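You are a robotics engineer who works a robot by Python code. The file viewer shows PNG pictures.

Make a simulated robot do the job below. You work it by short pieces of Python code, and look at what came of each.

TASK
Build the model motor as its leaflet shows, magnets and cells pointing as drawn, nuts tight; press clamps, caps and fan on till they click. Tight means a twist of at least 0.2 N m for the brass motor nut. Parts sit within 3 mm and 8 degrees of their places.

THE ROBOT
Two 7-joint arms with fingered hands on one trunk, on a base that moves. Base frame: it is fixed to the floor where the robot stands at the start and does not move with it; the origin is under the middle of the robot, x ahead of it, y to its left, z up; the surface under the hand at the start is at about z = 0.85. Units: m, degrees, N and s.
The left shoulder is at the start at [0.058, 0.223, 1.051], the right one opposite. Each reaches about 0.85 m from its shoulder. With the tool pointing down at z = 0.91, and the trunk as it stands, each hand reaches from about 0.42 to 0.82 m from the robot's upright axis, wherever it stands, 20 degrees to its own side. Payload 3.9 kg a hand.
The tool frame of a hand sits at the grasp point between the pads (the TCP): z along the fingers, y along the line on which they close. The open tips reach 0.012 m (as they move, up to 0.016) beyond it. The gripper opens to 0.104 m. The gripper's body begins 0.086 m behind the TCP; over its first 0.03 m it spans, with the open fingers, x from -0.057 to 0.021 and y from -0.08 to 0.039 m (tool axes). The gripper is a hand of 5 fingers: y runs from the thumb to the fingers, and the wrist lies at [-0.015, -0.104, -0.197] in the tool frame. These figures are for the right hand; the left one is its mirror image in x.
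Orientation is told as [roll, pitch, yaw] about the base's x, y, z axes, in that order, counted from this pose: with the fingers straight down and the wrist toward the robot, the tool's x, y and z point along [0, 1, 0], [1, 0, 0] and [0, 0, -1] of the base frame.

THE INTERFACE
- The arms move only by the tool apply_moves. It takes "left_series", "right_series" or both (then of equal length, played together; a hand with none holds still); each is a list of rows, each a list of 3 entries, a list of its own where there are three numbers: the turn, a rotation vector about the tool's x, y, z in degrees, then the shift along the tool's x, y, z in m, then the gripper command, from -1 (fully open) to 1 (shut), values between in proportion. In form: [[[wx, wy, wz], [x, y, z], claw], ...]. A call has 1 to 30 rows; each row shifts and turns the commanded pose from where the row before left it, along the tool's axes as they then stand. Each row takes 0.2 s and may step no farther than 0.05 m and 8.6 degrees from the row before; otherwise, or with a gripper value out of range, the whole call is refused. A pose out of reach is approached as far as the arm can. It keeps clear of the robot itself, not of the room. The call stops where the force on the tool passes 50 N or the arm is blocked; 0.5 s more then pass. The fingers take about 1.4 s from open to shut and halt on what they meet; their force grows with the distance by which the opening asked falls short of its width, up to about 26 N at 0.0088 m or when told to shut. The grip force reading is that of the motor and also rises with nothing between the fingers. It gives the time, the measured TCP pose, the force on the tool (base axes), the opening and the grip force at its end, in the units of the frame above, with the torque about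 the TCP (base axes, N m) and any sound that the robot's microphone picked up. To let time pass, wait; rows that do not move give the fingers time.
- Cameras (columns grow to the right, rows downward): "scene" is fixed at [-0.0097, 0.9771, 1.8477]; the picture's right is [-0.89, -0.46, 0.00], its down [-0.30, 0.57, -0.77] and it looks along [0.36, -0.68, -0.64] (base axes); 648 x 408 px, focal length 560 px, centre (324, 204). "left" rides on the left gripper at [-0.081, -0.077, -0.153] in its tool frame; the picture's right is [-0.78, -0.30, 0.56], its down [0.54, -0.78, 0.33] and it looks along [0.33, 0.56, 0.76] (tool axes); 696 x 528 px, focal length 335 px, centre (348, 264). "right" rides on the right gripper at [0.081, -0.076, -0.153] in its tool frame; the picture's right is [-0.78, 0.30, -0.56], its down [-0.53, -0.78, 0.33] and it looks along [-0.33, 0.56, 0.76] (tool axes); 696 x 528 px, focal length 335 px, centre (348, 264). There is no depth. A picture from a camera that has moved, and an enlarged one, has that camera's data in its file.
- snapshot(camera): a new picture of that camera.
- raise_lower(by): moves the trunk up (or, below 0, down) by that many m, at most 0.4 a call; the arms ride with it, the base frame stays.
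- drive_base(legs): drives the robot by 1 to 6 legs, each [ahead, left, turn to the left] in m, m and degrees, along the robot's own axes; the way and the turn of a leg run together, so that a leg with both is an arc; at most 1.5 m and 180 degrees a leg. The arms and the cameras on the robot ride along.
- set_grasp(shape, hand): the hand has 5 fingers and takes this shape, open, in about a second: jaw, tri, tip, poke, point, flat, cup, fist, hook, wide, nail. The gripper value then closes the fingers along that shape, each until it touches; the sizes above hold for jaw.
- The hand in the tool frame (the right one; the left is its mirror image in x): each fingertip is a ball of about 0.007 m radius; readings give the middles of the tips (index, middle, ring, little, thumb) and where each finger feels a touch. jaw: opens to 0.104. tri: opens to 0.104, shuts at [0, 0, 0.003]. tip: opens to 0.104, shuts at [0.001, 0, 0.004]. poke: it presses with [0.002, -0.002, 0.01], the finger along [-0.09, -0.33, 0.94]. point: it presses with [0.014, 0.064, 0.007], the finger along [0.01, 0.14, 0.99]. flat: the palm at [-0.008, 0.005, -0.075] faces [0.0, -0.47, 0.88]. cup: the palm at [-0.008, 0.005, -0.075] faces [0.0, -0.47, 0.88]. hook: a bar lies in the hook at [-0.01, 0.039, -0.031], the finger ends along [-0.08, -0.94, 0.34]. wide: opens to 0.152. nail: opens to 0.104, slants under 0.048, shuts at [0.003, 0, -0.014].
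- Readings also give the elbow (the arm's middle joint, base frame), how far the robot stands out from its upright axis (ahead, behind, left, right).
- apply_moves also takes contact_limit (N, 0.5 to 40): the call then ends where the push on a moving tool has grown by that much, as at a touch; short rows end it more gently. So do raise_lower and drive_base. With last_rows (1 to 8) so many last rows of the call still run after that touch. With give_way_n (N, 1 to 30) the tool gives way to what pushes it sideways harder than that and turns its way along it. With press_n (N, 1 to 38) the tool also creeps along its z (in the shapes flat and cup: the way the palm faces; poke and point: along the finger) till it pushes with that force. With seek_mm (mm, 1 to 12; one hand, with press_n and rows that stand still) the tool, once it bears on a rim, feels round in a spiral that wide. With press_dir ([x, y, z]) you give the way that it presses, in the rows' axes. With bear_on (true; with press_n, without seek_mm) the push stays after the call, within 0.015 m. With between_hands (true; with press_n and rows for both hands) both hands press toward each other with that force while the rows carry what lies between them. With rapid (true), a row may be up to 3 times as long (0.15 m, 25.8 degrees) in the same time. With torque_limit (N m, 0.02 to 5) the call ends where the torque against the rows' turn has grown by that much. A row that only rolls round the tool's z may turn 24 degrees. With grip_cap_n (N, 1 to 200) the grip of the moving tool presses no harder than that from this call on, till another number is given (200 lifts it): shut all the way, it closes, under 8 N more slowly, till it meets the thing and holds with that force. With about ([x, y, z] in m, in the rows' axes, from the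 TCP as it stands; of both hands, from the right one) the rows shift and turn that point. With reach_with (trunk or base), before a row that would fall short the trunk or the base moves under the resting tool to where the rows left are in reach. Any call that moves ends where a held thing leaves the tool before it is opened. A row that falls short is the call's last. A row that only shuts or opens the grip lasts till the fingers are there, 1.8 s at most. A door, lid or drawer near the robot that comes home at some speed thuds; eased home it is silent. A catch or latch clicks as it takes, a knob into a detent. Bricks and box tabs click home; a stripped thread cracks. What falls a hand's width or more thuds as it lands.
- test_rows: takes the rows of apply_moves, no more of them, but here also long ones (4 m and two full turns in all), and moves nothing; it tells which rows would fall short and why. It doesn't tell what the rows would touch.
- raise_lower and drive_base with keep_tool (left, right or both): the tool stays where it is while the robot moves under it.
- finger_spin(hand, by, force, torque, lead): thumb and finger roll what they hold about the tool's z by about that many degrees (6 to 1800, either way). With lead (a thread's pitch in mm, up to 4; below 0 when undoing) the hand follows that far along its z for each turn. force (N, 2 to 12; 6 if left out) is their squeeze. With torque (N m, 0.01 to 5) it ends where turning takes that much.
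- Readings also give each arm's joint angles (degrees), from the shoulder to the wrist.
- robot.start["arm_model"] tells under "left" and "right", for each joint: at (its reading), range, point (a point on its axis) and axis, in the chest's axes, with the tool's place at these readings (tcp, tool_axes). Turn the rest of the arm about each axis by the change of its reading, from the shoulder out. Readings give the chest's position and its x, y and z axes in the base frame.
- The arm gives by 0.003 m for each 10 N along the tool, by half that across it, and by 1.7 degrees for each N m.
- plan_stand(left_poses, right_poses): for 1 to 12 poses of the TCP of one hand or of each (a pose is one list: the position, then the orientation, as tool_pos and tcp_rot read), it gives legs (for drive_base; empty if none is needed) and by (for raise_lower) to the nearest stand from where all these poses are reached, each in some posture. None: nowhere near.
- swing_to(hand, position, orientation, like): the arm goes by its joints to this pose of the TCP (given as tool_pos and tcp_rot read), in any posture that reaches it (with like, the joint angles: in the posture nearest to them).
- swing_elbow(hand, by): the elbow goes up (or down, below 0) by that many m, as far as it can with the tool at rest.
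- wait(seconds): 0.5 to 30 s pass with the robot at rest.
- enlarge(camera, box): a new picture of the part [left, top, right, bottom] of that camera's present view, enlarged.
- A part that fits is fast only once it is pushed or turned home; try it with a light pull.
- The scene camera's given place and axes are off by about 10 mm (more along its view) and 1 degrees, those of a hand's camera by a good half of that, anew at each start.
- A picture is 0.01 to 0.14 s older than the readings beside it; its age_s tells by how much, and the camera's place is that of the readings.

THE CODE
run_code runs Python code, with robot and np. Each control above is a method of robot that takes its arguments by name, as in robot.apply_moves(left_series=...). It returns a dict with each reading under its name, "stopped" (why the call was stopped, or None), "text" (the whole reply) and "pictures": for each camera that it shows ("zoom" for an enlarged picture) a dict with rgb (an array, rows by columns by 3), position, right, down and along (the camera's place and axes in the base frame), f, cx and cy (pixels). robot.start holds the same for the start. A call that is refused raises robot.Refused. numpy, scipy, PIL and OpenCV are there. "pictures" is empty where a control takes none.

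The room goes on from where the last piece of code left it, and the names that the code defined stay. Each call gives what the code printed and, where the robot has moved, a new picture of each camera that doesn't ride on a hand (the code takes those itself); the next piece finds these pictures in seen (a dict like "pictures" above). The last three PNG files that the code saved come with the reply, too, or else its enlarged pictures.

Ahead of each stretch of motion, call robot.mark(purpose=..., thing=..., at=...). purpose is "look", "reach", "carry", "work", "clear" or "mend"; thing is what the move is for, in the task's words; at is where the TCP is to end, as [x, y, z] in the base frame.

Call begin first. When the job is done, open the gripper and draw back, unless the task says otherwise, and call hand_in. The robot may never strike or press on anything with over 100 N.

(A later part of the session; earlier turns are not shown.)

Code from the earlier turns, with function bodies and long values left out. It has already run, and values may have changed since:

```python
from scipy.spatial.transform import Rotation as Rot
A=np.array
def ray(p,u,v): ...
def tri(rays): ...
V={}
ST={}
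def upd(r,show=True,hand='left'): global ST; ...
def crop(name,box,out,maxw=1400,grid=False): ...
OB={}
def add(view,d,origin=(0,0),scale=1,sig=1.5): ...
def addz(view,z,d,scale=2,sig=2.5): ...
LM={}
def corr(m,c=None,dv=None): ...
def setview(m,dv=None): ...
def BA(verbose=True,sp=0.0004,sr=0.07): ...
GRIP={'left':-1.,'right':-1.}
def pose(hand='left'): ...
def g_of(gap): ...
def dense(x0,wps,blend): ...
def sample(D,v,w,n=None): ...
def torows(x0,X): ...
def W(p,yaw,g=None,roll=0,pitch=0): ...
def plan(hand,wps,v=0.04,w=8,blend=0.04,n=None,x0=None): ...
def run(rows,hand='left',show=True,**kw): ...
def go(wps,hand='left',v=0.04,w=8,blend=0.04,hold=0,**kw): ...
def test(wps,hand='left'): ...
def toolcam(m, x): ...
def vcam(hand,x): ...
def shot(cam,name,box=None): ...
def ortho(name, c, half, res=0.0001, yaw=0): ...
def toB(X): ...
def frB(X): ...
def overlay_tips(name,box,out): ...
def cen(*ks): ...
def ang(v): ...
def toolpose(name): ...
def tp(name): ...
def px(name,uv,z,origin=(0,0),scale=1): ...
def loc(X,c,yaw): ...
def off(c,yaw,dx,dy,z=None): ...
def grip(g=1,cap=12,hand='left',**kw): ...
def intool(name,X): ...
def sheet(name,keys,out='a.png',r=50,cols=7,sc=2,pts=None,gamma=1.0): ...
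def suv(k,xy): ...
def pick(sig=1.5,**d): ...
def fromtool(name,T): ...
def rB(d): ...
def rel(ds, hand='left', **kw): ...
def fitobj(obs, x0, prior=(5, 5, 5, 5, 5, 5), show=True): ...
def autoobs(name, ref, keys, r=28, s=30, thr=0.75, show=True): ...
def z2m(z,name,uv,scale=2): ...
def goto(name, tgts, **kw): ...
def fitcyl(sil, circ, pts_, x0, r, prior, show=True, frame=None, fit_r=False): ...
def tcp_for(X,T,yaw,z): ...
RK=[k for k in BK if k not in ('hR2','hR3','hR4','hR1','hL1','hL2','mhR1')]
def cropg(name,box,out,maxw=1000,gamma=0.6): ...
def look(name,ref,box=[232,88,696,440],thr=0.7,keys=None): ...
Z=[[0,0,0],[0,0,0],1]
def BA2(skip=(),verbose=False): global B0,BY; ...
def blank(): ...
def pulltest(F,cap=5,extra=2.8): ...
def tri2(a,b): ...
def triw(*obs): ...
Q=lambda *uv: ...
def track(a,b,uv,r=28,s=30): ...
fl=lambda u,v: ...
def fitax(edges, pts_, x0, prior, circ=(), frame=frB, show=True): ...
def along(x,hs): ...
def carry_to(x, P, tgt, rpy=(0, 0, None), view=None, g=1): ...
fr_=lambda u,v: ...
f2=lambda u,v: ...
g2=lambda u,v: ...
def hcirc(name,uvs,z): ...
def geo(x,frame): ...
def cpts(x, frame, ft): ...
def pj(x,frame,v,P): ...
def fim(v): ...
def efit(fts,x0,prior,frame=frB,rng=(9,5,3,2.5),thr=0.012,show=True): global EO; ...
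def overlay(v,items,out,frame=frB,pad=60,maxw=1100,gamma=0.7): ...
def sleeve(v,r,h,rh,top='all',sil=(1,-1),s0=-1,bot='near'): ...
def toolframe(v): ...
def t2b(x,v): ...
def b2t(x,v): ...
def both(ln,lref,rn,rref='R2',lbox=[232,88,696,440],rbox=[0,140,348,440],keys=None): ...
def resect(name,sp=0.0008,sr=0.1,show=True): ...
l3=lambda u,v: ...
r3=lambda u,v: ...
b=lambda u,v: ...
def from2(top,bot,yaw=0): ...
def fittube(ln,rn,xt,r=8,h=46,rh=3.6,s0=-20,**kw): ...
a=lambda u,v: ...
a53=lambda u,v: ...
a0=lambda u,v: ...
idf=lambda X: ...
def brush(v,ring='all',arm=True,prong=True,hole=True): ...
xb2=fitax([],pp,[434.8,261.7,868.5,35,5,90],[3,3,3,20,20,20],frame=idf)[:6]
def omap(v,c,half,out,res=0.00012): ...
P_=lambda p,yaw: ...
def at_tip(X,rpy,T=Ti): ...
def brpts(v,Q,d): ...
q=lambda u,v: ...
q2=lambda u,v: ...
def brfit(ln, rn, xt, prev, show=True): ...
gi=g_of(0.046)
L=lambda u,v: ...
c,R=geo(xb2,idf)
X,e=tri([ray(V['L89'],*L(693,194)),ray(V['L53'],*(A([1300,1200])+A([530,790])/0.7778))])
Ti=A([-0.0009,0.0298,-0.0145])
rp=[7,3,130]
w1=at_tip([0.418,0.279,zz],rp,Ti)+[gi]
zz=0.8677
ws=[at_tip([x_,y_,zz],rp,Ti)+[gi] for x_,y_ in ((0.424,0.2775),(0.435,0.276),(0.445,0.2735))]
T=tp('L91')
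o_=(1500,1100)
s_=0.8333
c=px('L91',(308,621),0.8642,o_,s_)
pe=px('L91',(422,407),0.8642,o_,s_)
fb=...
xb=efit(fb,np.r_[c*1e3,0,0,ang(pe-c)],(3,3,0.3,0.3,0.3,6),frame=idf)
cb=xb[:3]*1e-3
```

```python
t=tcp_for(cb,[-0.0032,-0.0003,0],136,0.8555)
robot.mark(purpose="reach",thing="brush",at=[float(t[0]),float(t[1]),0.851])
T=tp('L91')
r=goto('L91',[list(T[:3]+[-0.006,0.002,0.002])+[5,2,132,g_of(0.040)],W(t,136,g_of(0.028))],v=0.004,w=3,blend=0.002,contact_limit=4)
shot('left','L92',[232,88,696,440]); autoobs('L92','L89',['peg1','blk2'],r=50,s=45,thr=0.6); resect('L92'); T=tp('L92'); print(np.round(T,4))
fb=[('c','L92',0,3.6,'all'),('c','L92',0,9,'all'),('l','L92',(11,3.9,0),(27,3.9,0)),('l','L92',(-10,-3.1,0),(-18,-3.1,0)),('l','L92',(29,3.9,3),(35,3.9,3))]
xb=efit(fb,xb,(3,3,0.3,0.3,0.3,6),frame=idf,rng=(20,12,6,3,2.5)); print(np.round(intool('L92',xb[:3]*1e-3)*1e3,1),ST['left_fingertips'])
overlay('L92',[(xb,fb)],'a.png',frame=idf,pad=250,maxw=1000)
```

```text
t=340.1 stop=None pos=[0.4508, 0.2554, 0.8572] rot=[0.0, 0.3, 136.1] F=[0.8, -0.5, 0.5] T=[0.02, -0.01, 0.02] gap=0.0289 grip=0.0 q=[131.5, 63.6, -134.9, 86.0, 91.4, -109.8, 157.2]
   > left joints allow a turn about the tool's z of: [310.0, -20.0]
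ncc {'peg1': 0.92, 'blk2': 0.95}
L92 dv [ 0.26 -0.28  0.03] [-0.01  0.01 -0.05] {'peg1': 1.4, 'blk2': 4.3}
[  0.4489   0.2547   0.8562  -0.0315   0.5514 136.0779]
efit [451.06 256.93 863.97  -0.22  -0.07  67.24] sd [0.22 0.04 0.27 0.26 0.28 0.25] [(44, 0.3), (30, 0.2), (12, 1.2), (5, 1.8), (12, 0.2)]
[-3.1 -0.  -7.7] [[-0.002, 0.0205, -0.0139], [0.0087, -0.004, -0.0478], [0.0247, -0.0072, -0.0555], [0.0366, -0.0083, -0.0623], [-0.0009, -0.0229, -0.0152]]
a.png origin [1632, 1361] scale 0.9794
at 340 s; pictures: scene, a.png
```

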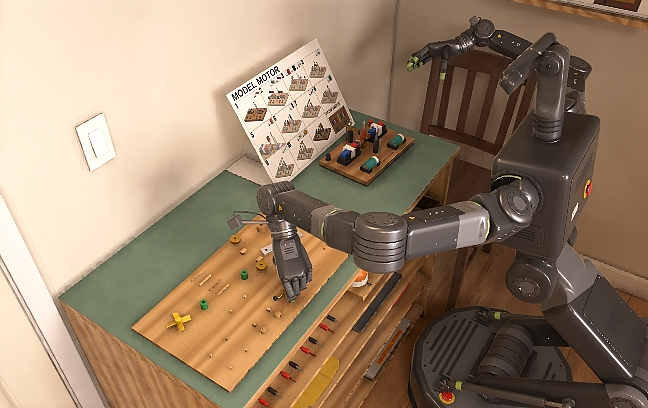

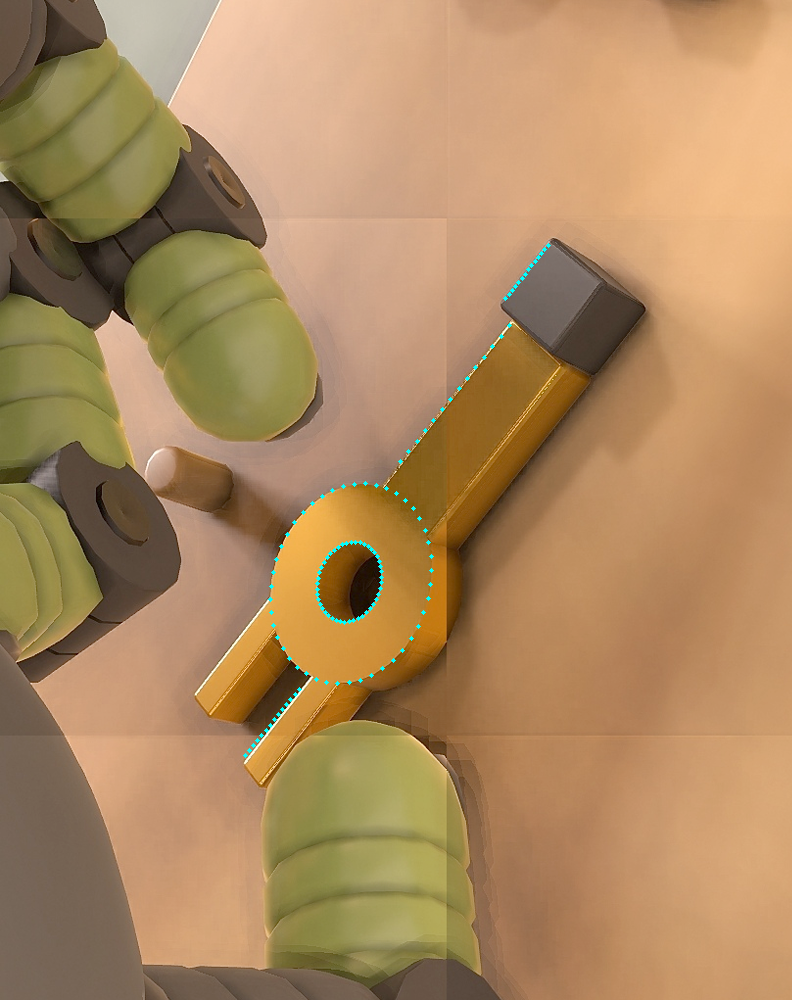

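```python
gg=GRIP['left']
r=run([[[0,0,0],[0,0.0005,0.002],gg]],show=False)
r=run([[[0,0,0],[0,0,0],gg]]*4,press_n=3)
r=run([Z]*4,press_n=3,grip_cap_n=5)
robot.mark(purpose="carry",thing="brush",at=[0.481,-0.33,0.963])
if ST.get('left_touch') and ST['left_touch'][0] and ST['left_touch'][4] and 0.009<ST['left_finger_gap']<0.018:
    r=run([[[0,0,0],[0,0,-0.007],1],[[0,0,0],[0,0,-0.008],1],Z])
print(ST['left_fingertips'])
shot('left','L93',[232,176,696,440])
crop('L93',(1600,1450,2600,2450),'a.png',1100)
```

```text
t=342.1 stop=None pos=[0.4504, 0.2562, 0.8517] rot=[0.0, 0.3, 136.1] F=[-1.1, 0.3, 2.3] T=[0.02, 0.05, 0.0] gap=0.0279 grip=0.0 q=[130.7, 63.7, -134.9, 85.9, 91.2, -109.1, 157.3]
   > left_touch: [[-0.0056, 0.0166, -0.0074], -, -, -, [-0.0021, -0.0217, -0.0067]]
   > left joints allow a turn about the tool's z of: [310.0, -20.0]
t=343.5 stop=None pos=[0.4501, 0.2564, 0.8506] rot=[0.0, 0.3, 136.1] F=[0.3, -0.3, 2.3] T=[0.03, 0.06, 0.01] gap=0.0121 grip=5.0 q=[130.7, 63.7, -134.9, 85.9, 91.2, -109.1, 157.4]
   > left_touch: [[-0.0019, 0.0088, -0.0088], -, -, -, [-0.0011, -0.0096, -0.0106]]
   > left joints allow a turn about the tool's z of: [310.0, -20.0]
t=344.4 stop=None pos=[0.4504, 0.2572, 0.8627] rot=[0.1, 0.4, 136.1] F=[-0.2, 0.2, -0.4] T=[-0.01, 0.02, -0.02] gap=0.0115 grip=5.1 q=[132.1, 64.0, -134.3, 85.9, 91.1, -110.9, 156.7]
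   > left_touch: [[0.0009, 0.0071, -0.0079], -, -, -, [0.0004, -0.01, -0.0081]]
   > left joints allow a turn about the tool's z of: [310.0, -20.0]
[[-0.0045, 0.0113, -0.0144], [0.0072, -0.0018, -0.0574], [0.025, -0.0059, -0.0642], [0.0375, -0.0058, -0.0686], [-0.0029, -0.015, -0.0148]]
a.png origin [1600, 1450] scale 1.1
at 344 s; pictures: scene, a.png
```

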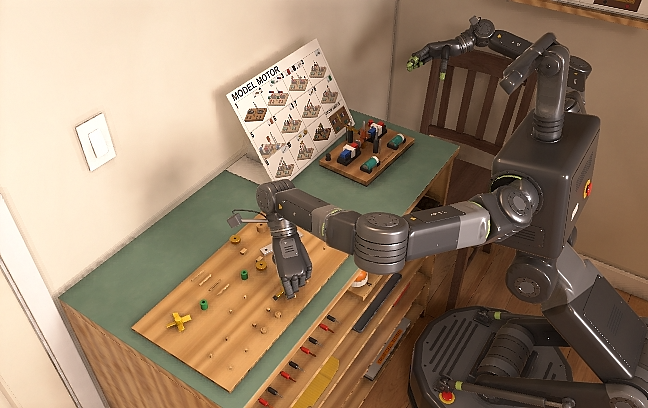

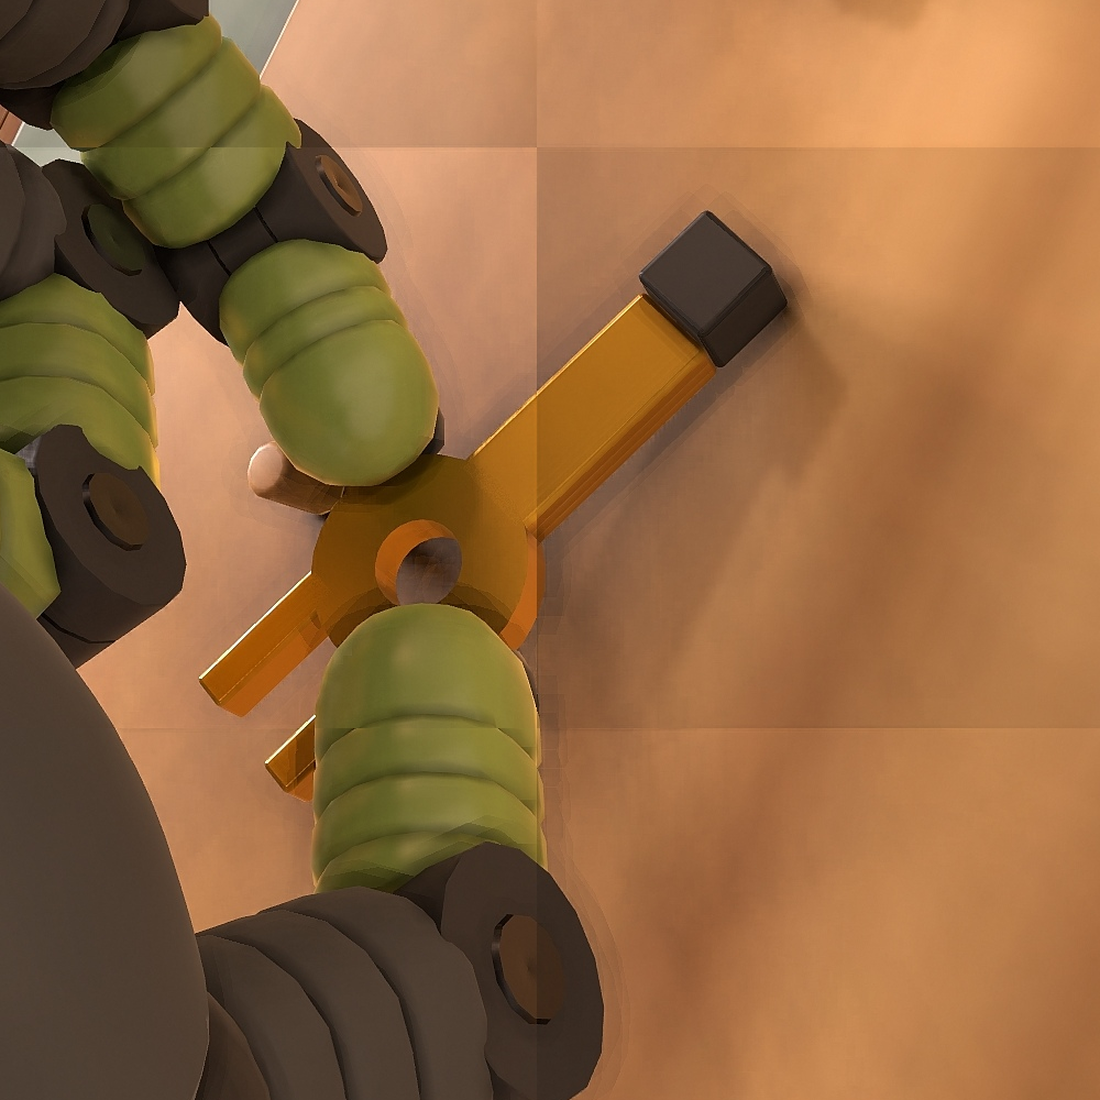

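```python
q=lambda u,v:A([1600,1450])+A([u,v])/1.1
pp=brpts('L93',q,dict(h=(418,563),p1=(199,679),p2=(220,705),p3=(264,762),p4=(286,791),c1=(639,273),c2=(707,210),c3=(770,268),c4=(702,336),b3=(788,303)))
xt=fitax([],pp,[-1,-3,10,0,10,-70],[3,3,2,20,20,20],frame=toolframe('L93'))[:6]
xc=t2b(xt,'L93'); print(xc)
w=carry_to(xc,(0,0,0),(-46,0,982),(0,-1,0),'L93'); print(np.round(w,3))
p=pose()
wps=[W(p[:3]+[0,-0.005,0.03],134,1),[0.47,0.08,0.95,w[3]/2,w[4]/2,105,1],list(frB([-0.048,0.08,0.978]))+w[3:5]+[w[5]+6,1],w]
wl=list(w); wl[2]-=0.06
test(wps+[wl])
```

```text
ax [ -2.    -4.09  10.96  11.51  14.84 -67.38   0.  ] sd [0.13 0.13 0.23 1.   0.73 0.51 1.  ] res [ 1.   0.9 -0.1 -0.4 -0.9 -0.6  0.7  0.9 -0.  -0.8 -0.8 -0.1 -1.7 -0.7  0.5  1.4  0.4 -1.   0.9  0.6]
[-170.4036  575.4246  874.2601   10.9697   15.0913   78.0895]
[  0.482  -0.328   0.97  -18.89    4.501  58.554   1.   ]
every row is in reach
left fingertips at the last pose, as now bent (base frame): [[0.487, -0.317, 0.923], [0.46, -0.313, 0.96], [0.442, -0.307, 0.962], [0.431, -0.3, 0.963], [0.472, -0.339, 0.925]]
at 344 s; pictures: scene
```

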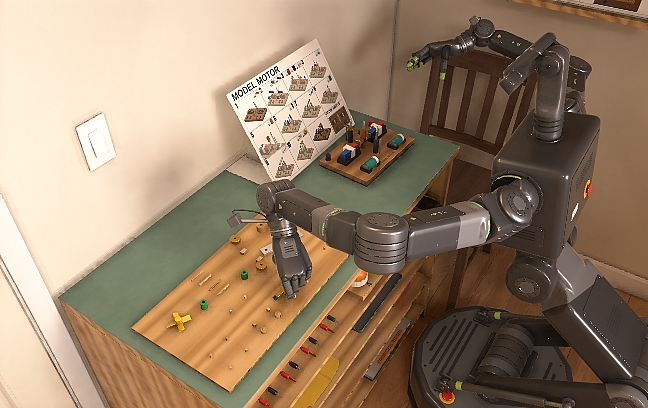

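```python
r=go(wps,v=0.03,w=6,blend=0.02,hold=1); LE=pose()[:3]-w[:3]; print(LE,ST['left_elbow'])
shot('left','L94',[232,88,696,440]); shot('right','R43',[0,140,348,440]); autoobs('R43','R32',RK,r=40,s=45,thr=0.7,show=False); resect('R43')
crop('L94',(1500,900,3400,2640),'a.png',1400)
cropg('R43',(100,1400,1000,2300),'b.png',1100,0.7)
```

```text
t=350.4 stop=None pos=[0.4817, -0.3285, 0.9698] rot=[-18.5, 4.4, 58.5] F=[0.6, 0.0, 0.0] T=[0.0, -0.01, -0.02] gap=0.0115 grip=4.7 q=[130.1, -1.8, -105.3, 86.6, 91.1, -97.4, 154.3]
   > left_touch: [[0.0013, 0.0069, -0.0085], -, -, -, [0.0005, -0.0091, -0.009]]
   > left joints allow a turn about the tool's z of: [120.0, -30.0]
[-0.0004 -0.0003  0.0002] [0.3339, -0.0633, 1.2144]
R43 dv [-0.37  0.3   0.17] [ 0.07  0.05 -0.05] {'bFL': 0.9, 'hL4': 0.9, 'pinF': 2.0, 'postF': 2.5, 'bBR': 0.5, 'mhR2': 1.1}
a.png origin [1500, 900] scale 0.7368
b.png origin [100, 1400] scale 1.2222
at 350 s; pictures: scene, a.png, b.png
```

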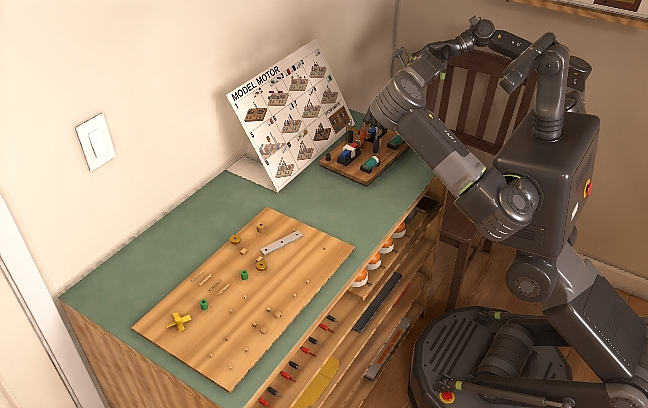

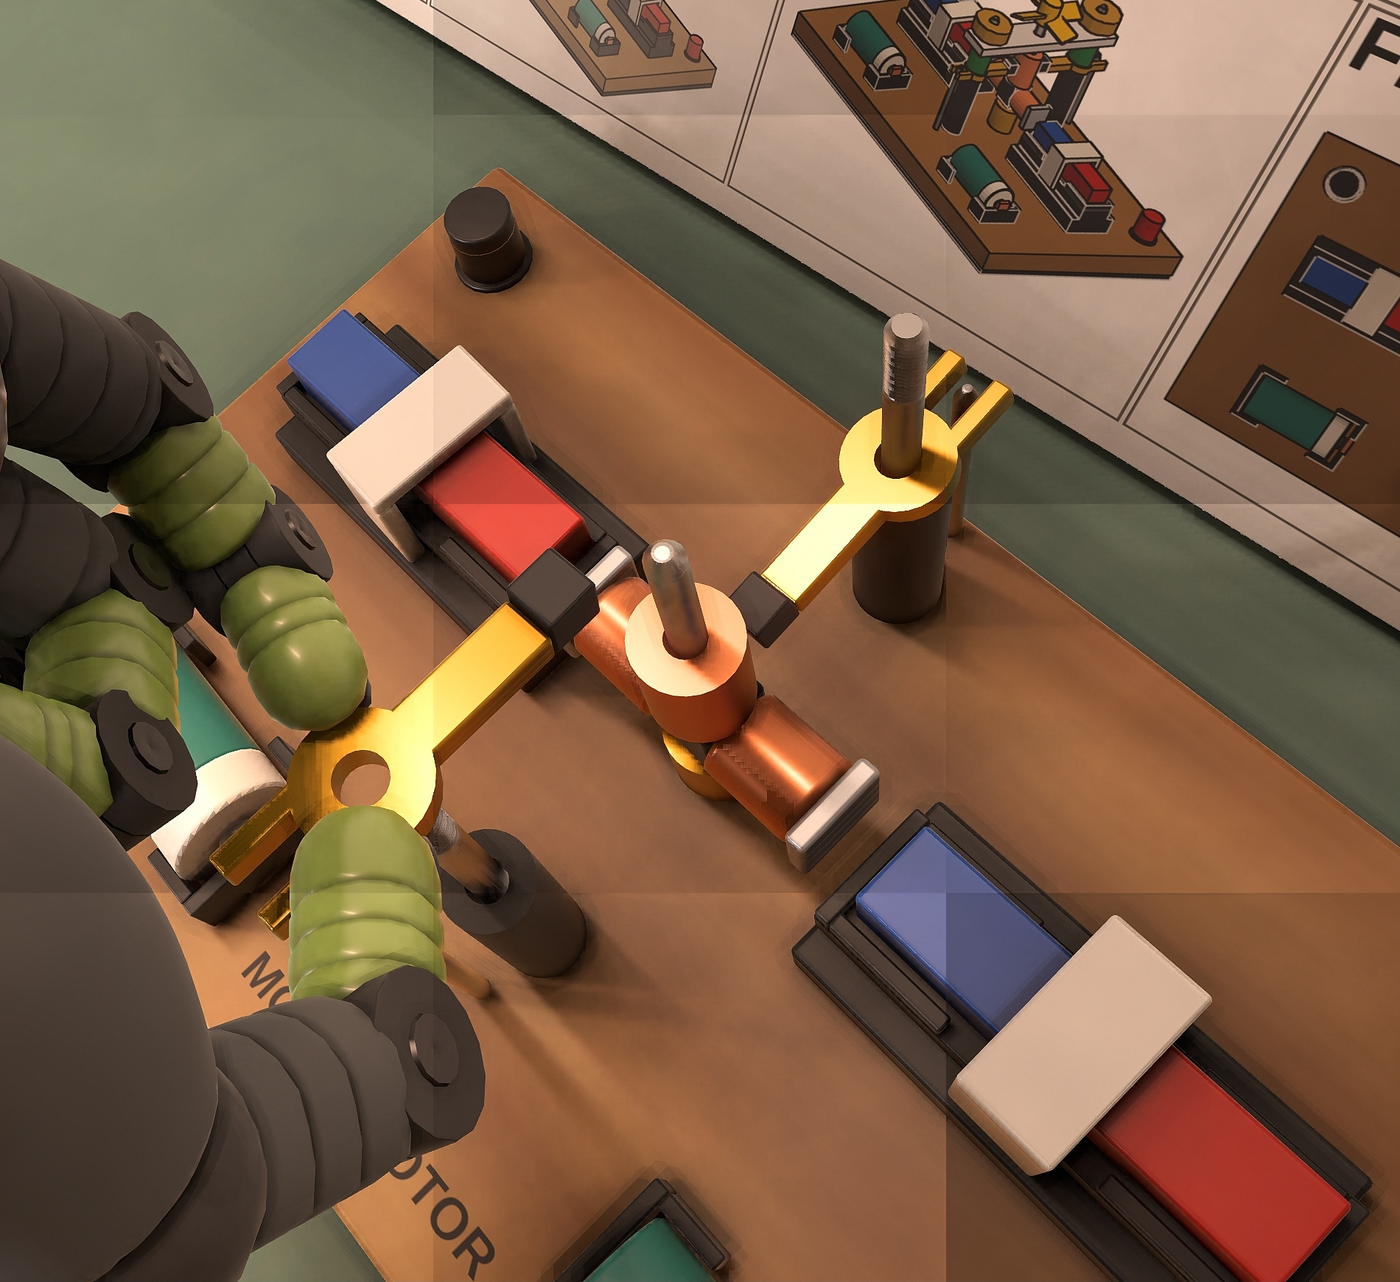

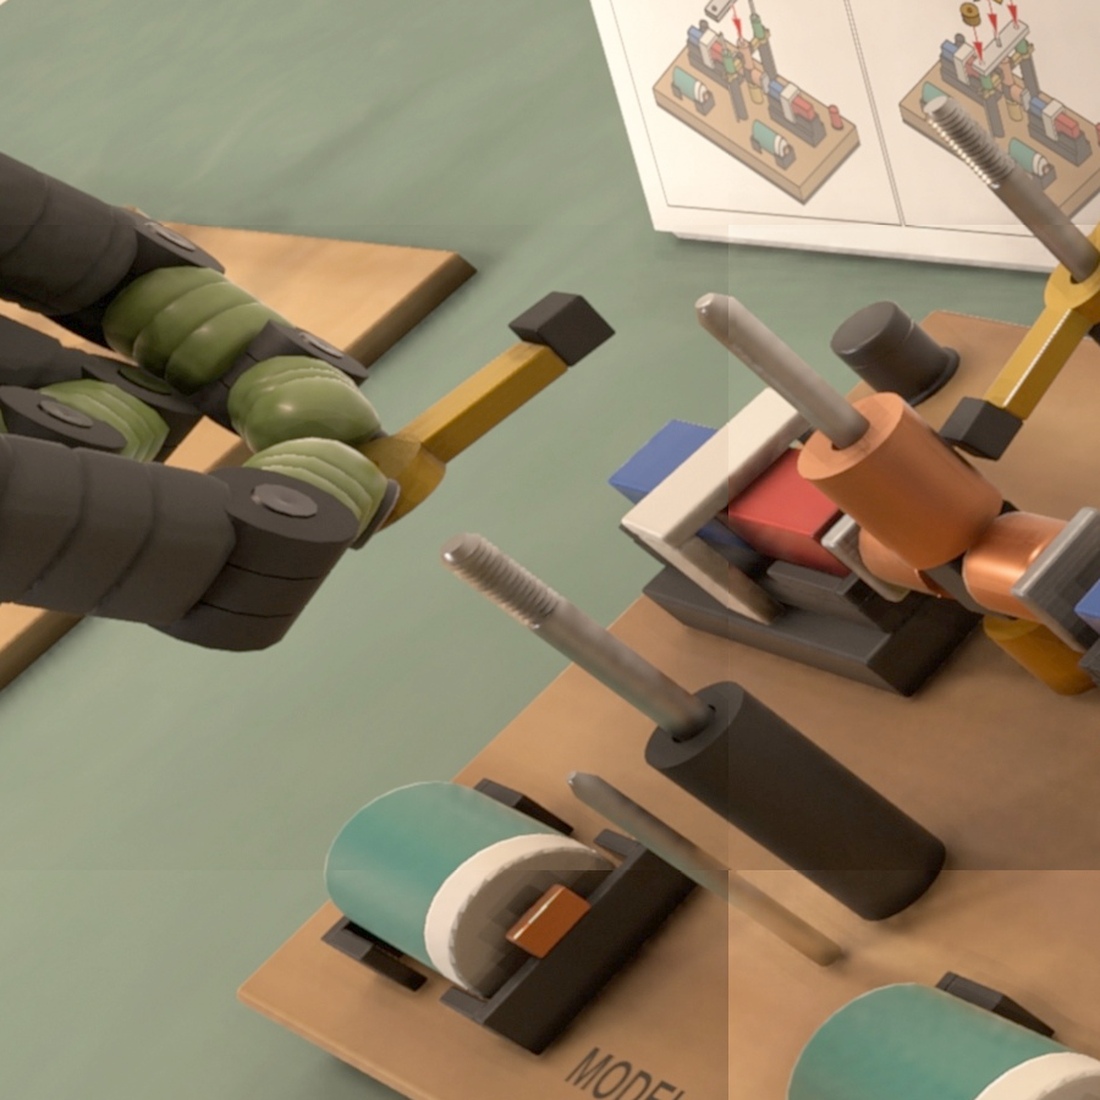

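```python
add('L94',{'postR':(906,326),'pinR':(967,388),'bBL':(498,168),'gL_bf':(343,309),'gR_bf':(928,826),'gR_rf':(1352,1204)},(1500,900),0.7368)
resect('L94'); print(np.round(toB(tp('L94')[:3])*1e3,2),tp('L94')[3:])
q=lambda u,v:A([1500,900])+A([u,v])/0.7368; q2=lambda u,v:A([100,1400])+A([u,v])/1.2222
pp=brpts('L94',q,dict(h=(361,778),p1=(210,855),p2=(225,878),p3=(258,911),c1=(508,587),c2=(551,546),c3=(594,588),c4=(553,629)))+brpts('R43',q2,dict(c1=(508,325),c2=(552,292),c3=(580,295),c4=(531,330),b3=(614,330)))
xc=fitax([],pp,t2b(xt,'L94'),[3,3,3,20,20,20])[:6]; xt=b2t(xc,'L94'); print(xt)
def brfit2(ln,rn,xt,rng=(14,9,5,3,2.5)):
    f=[('c',ln,0,3.6,(40,320)),('c',ln,0,9,(50,110)),('l',ln,(11,3.95,0),(27,3.95,0)),('l',ln,(-10,5.95,0),(-18,5.95,0)),('l',ln,(29,3.9,3),(35,3.9,3)),('l',ln,(-18.9,3.4,0),(-18.9,5.6,0)),('l',ln,(35.9,-3,3),(35.9,3,3))]
    if rn: f+=[('l',rn,(11,-3.9,-4.6),(27,-3.9,-4.6)),('l',rn,(12,3.9,0),(27,3.9,0)),('l',rn,(29,3.9,2.9),(35,3.9,2.9)),('l',rn,(35.8,-3.8,2.5),(35.8,-3.8,-4)),('l',rn,(29,-3.9,-4.8),(35,-3.9,-4.8))]
    x=efit(f,t2b(xt,ln),(2,2,2,3,6,3),rng=rng); R=Rot.from_euler('xyz',x[3:],degrees=True); print(np.round(x[:3]+R.apply([[0,0,-5],[-15,0,0],[36,0,-5]]),2).tolist()); return x,f
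xc,f=brfit2('L94','R43',xt,rng=(5,3,2.5)); xt=b2t(xc,'L94')
overlay('L94',[(xc,f)],'a.png',maxw=900,pad=70); overlay('R43',[(xc,f)],'b.png',maxw=900,pad=90)
print('shaft',tri2(('L94',q(662,552)),('R43',q2(705,301))))
```

```text
L94 dv [0.26 0.87 0.45] [ 0.04  0.03 -0.  ] {'postR': 1.6, 'pinR': 3.7, 'bBL': 2.0, 'gL_bf': 1.4, 'gR_bf': 2.9, 'gR_rf': 0.6}
[-48.05   0.83 968.52] [-18.5482   4.4278  58.4001]
ax [-47.28  -0.31 979.66   2.19   4.14   1.66   0.  ] sd [0.05 0.15 0.33 1.35 0.61 0.3  1.  ] res [ 0.2  2.   0.6  2.5 -0.2 -5.6 -0.7  2.1 -0.8  1.3  0.1  1.4  2.2 -2.4 -2.  -1.1 -1.9 -1.  -1.5 -2.2 -1.1  0.1  2.5 -0.   3.1  2.5]
[ -1.6195  -4.6015  10.1161  14.1058  19.232  -64.5715]
efit [-47.31  -0.56 980.35   0.35   5.77   2.32] sd [0.04 0.09 0.2  0.97 0.43 0.22] [(30, 0.3), (4, 0.3), (12, 0.1), (12, 1.0), (14, 0.3), (11, 0.3), (13, 0.4), (10, 0.1), (7, 0.0), (12, 0.1), (9, 0.4), (8, 1.3)]
[[-47.82, -0.55, 975.38], [-62.22, -1.16, 981.86], [-12.03, 0.9, 971.76]]
a.png origin [1714, 1576] scale 1.3678
b.png origin [351, 1551] scale 2.6471
shaft (array([  0.15,  -0.21, 965.62]), 0.01)
at 350 s; pictures: a.png, b.png
```

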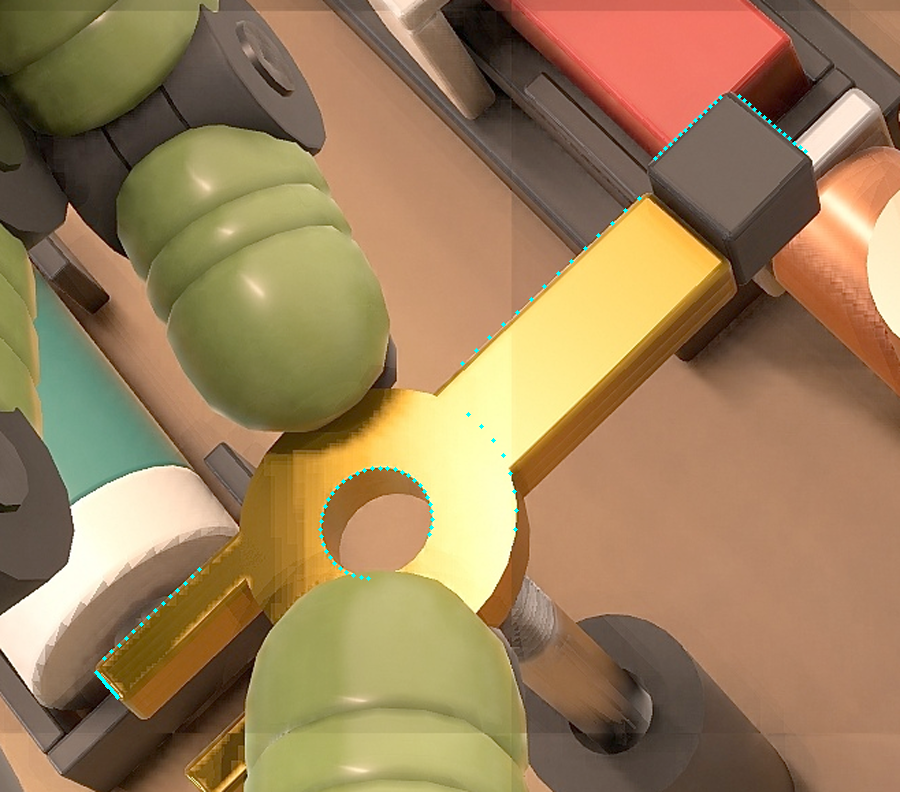

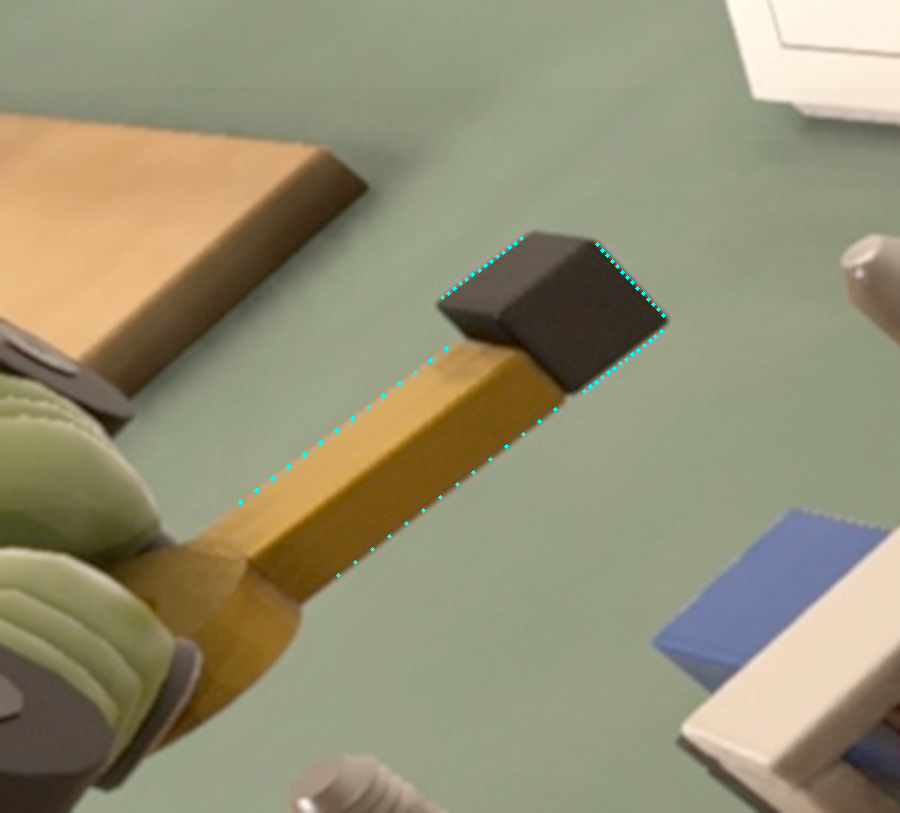

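```python
xc[3]=1.0; xc[4]=5.2
w=carry_to(xc,(0,0,-5),(-46.1,0.0,966.8),(0,2.5,0),'L94'); print(np.round(w,4)); test([w])
r=go([w],v=0.004,w=2,hold=1)
both('L95','L94','R44',rref='R43')
xc,f=brfit2('L95','R44',xt); xt=b2t(xc,'L95'); print(xt)
overlay('L95',[(xc,f)],'a.png',maxw=900,pad=70); overlay('R44',[(xc,f)],'b.png',maxw=900,pad=110)
```

```text
[  0.4838  -0.3285   0.9612 -21.3793   4.1965  56.0354   1.    ]
every row is in reach
left fingertips at the last pose, as now bent (base frame): [[0.489, -0.317, 0.974], [0.46, -0.311, 1.011], [0.443, -0.304, 1.011], [0.432, -0.297, 1.011], [0.473, -0.339, 0.977]]
t=351.7 stop=None pos=[0.4823, -0.3282, 0.9596] rot=[-21.7, 4.2, 56.2] F=[0.3, 0.1, -0.5] T=[-0.01, -0.02, -0.01] gap=0.0115 grip=4.7 q=[129.6, -0.3, -106.1, 91.1, 87.4, -94.5, 157.1]
   > left_touch: [[0.0011, 0.0075, -0.008], -, -, -, [0.0007, -0.0089, -0.008]]
   > left joints allow a turn about the tool's z of: [270.0, -30.0]
L95 dv [ 0.5  -0.27  0.88] [ 0.04 -0.    0.03] {'bBL': 3.3, 'gL_bf': 3.0, 'gR_bf': 0.9}
tool [-45.95   1.99 957.41] [-21.6    4.25  56.28]
efit [-46.16   0.72 969.58  -1.49   2.65  -2.31] sd [0.04 0.09 0.2  0.94 0.43 0.21] [(31, 0.2), (3, 0.1), (13, 0.1), (12, 0.6), (14, 0.1), (8, 0.3), (3, 1.9), (14, 0.2), (6, 0.5), (11, 0.2), (0, None), (13, 0.5)]
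[[-46.39, 0.59, 964.59], [-61.13, 1.32, 970.27], [-10.46, -0.86, 962.92]]
[ -2.1482  -4.7424  11.0751  10.9421  21.0114 -66.3643]
a.png origin [1708, 1587] scale 1.3353
b.png origin [385, 1558] scale 2.4129
at 352 s; pictures: scene, a.png, b.png
```

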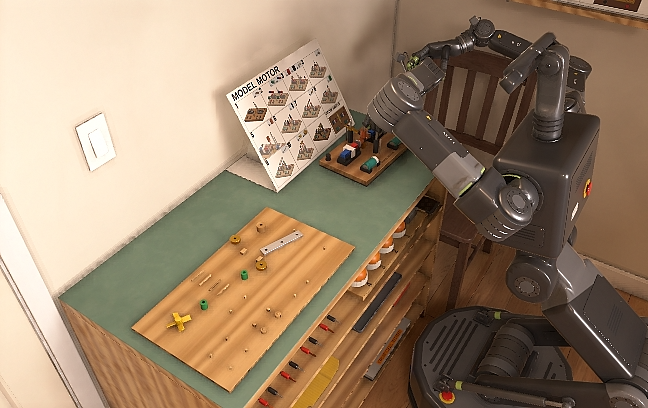

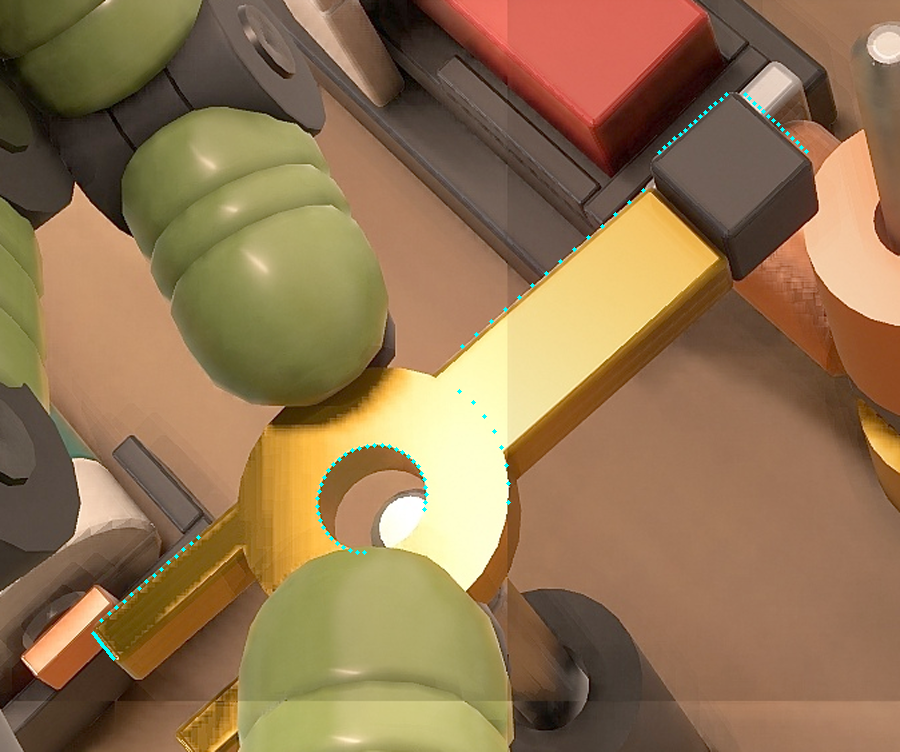

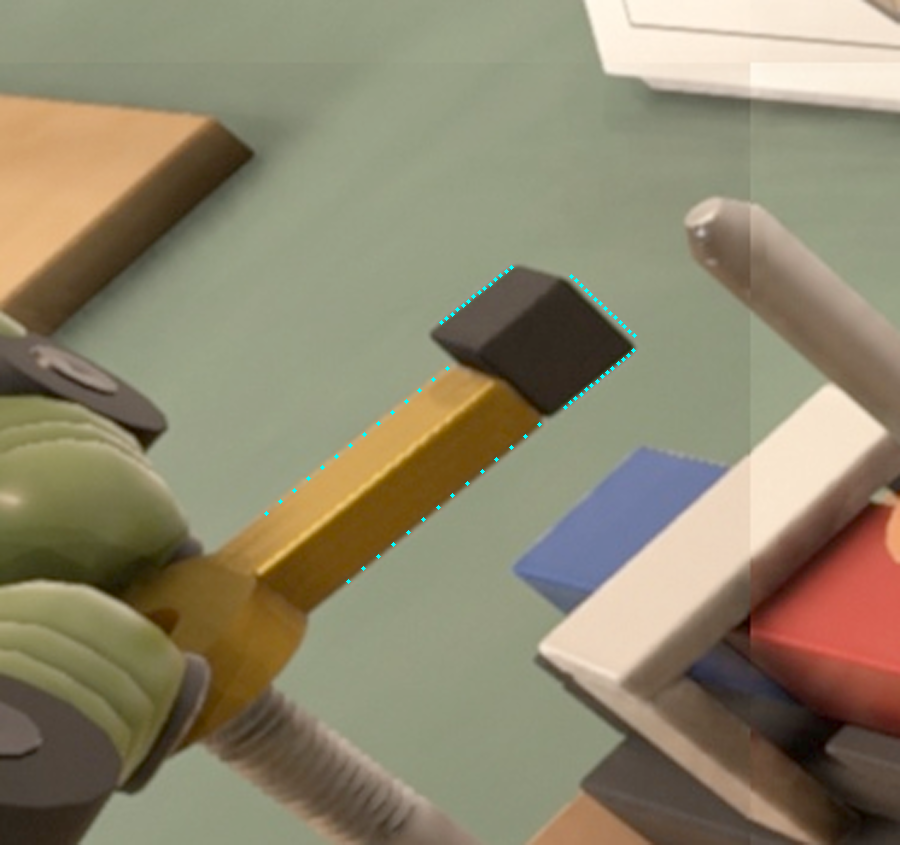

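```python
r=rel([(0.7,-0.3,-0.5),(0.7,-0.3,-10)],v=0.002,blend=0.0003,contact_limit=3)
both('L96','L94','R45',rref='R43')
xc,f=brfit2('L96','R45',xt); xt=b2t(xc,'L96'); print(xt)
overlay('L96',[(xc,f)],'a.png',maxw=900,pad=100); overlay('R45',[(xc,f)],'b.png',maxw=900,pad=130)
```

```text
t=353.3 stop=None pos=[0.4829, -0.3293, 0.9503] rot=[-21.6, 4.0, 56.1] F=[-1.8, 0.9, 0.8] T=[0.04, 0.01, 0.02] gap=0.0115 grip=5.1 q=[128.7, -0.7, -106.6, 90.9, 86.7, -94.1, 157.5]
   > left_touch: [[0.0009, 0.0073, -0.008], -, -, -, [0.0012, -0.009, -0.0078]]
   > left joints allow a turn about the tool's z of: [270.0, -30.0]
L96 dv [0.23 0.23 1.81] [ 0.07 -0.04  0.03] {'gL_bf': 1.1, 'gR_bf': 0.6}
tool [-44.98   0.85 950.42] [-21.74   4.13  56.12]
efit [-45.19  -0.19 962.17  -1.74   4.81  -1.75] sd [0.04 0.12 0.3  1.18 0.54 0.24] [(27, 0.3), (3, 0.2), (13, 0.4), (13, 0.2), (12, 0.3), (14, 0.1), (9, 0.9), (1, 1.4), (2, 1.8), (13, 0.3), (12, 0.2), (11, 0.3)]
[[-45.61, -0.32, 957.19], [-60.13, 0.27, 963.43], [-9.76, -1.42, 954.17]]
[ -1.8763  -4.5306  10.7257  11.0763  23.1423 -65.0712]
a.png origin [1676, 1561] scale 1.2278
b.png origin [407, 1566] scale 2.1898
at 353 s; pictures: scene, a.png, b.png
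```

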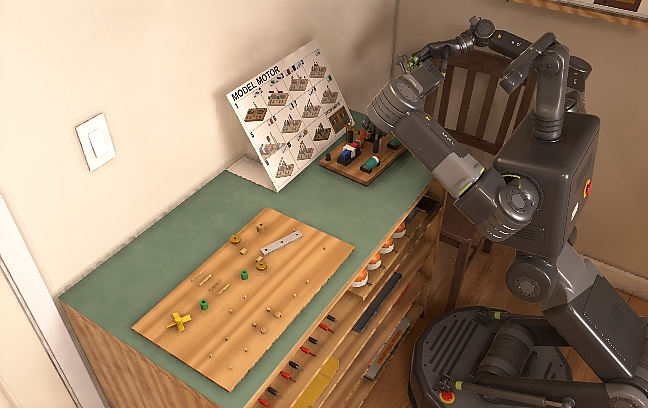

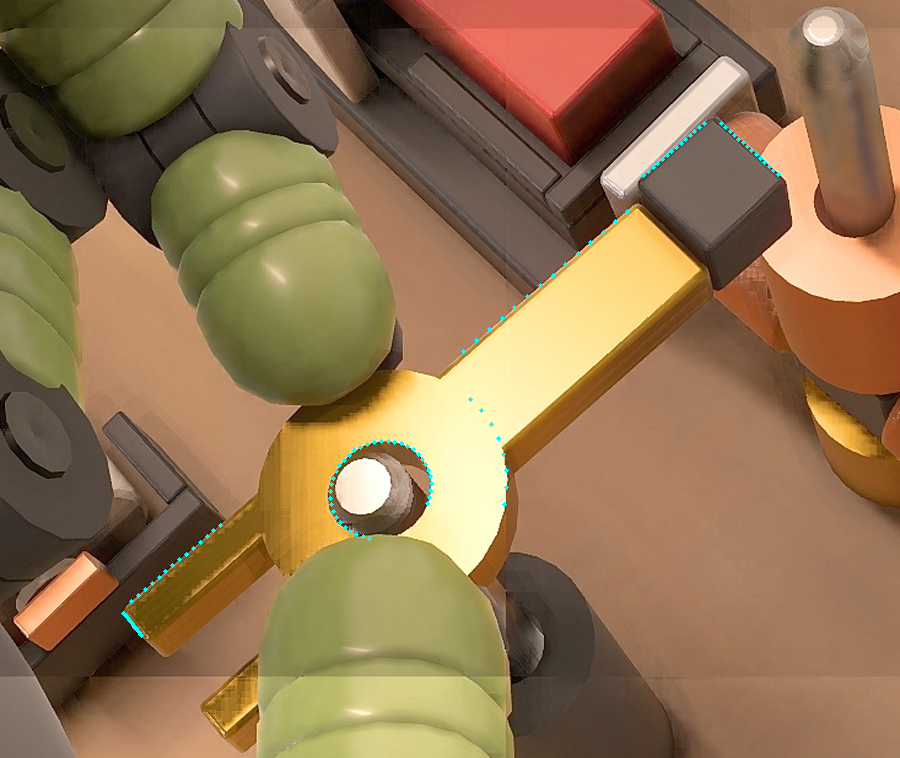

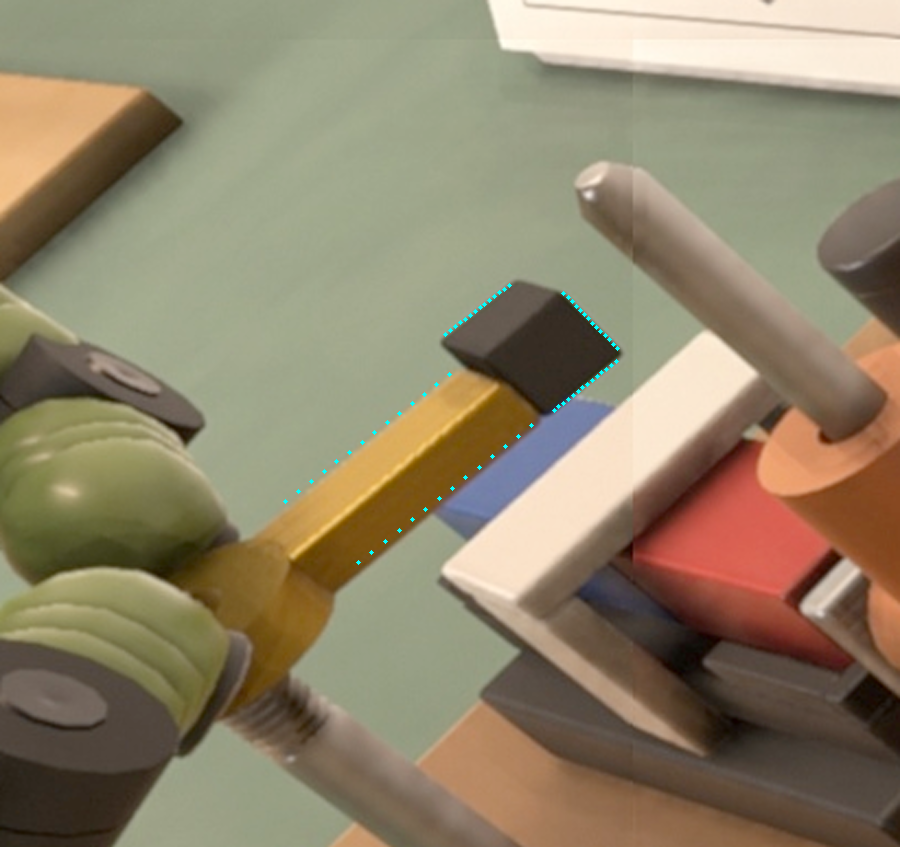

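```python
xc[4]=3; xc[3]=-1
w=carry_to(xc,(0,0,-2.5),(-46.4,0.0,953),(0,2.5,0),'L96'); w2=list(w); w2[2]-=0.020
r=go([w,w2],v=0.004,w=2,blend=0.001,contact_limit=3.5)
both('L97','L94','R46',rref='R43')
xc,f=brfit2('L97','R46',xt,rng=(18,12,7,4,2.5)); xt=b2t(xc,'L97'); print(xt)
overlay('L97',[(xc,f)],'a.png',maxw=900,pad=130); overlay('R46',[(xc,f)],'b.png',maxw=900,pad=170)
```

```text
t=355.5 stop=None pos=[0.4833, -0.3296, 0.9229] rot=[-21.6, 3.0, 57.6] F=[0.6, -0.3, 0.6] T=[-0.01, 0.0, 0.04] gap=0.0115 grip=4.3 q=[123.5, -1.3, -104.9, 91.1, 81.8, -97.9, 160.4]
   > left_touch: [[0.0008, 0.0075, -0.0085], -, -, -, [0.0012, -0.0092, -0.0076]]
   > left joints allow a turn about the tool's z of: [280.0, -20.0]
L97 no landmarks
tool [-45.95   1.41 923.44] [-21.65   3.1   57.63]
efit [-46.32   0.37 934.68  -1.03   0.72  -1.24] sd [0.04 0.11 0.23 1.2  0.44 0.22] [(20, 0.4), (2, 0.1), (12, 0.2), (11, 0.6), (12, 0.4), (11, 0.1), (10, 0.6), (6, 0.3), (7, 0.7), (13, 0.3), (0, None), (13, 0.1)]
[[-46.39, 0.28, 929.68], [-61.32, 0.69, 934.87], [-10.4, -0.5, 929.23]]
[ -1.717   -4.1762  10.3517  10.1352  19.6529 -67.0101]
a.png origin [1649, 1527] scale 1.1407
b.png origin [474, 1615] scale 1.8868
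at 356 s; pictures: scene, a.png, b.png
```

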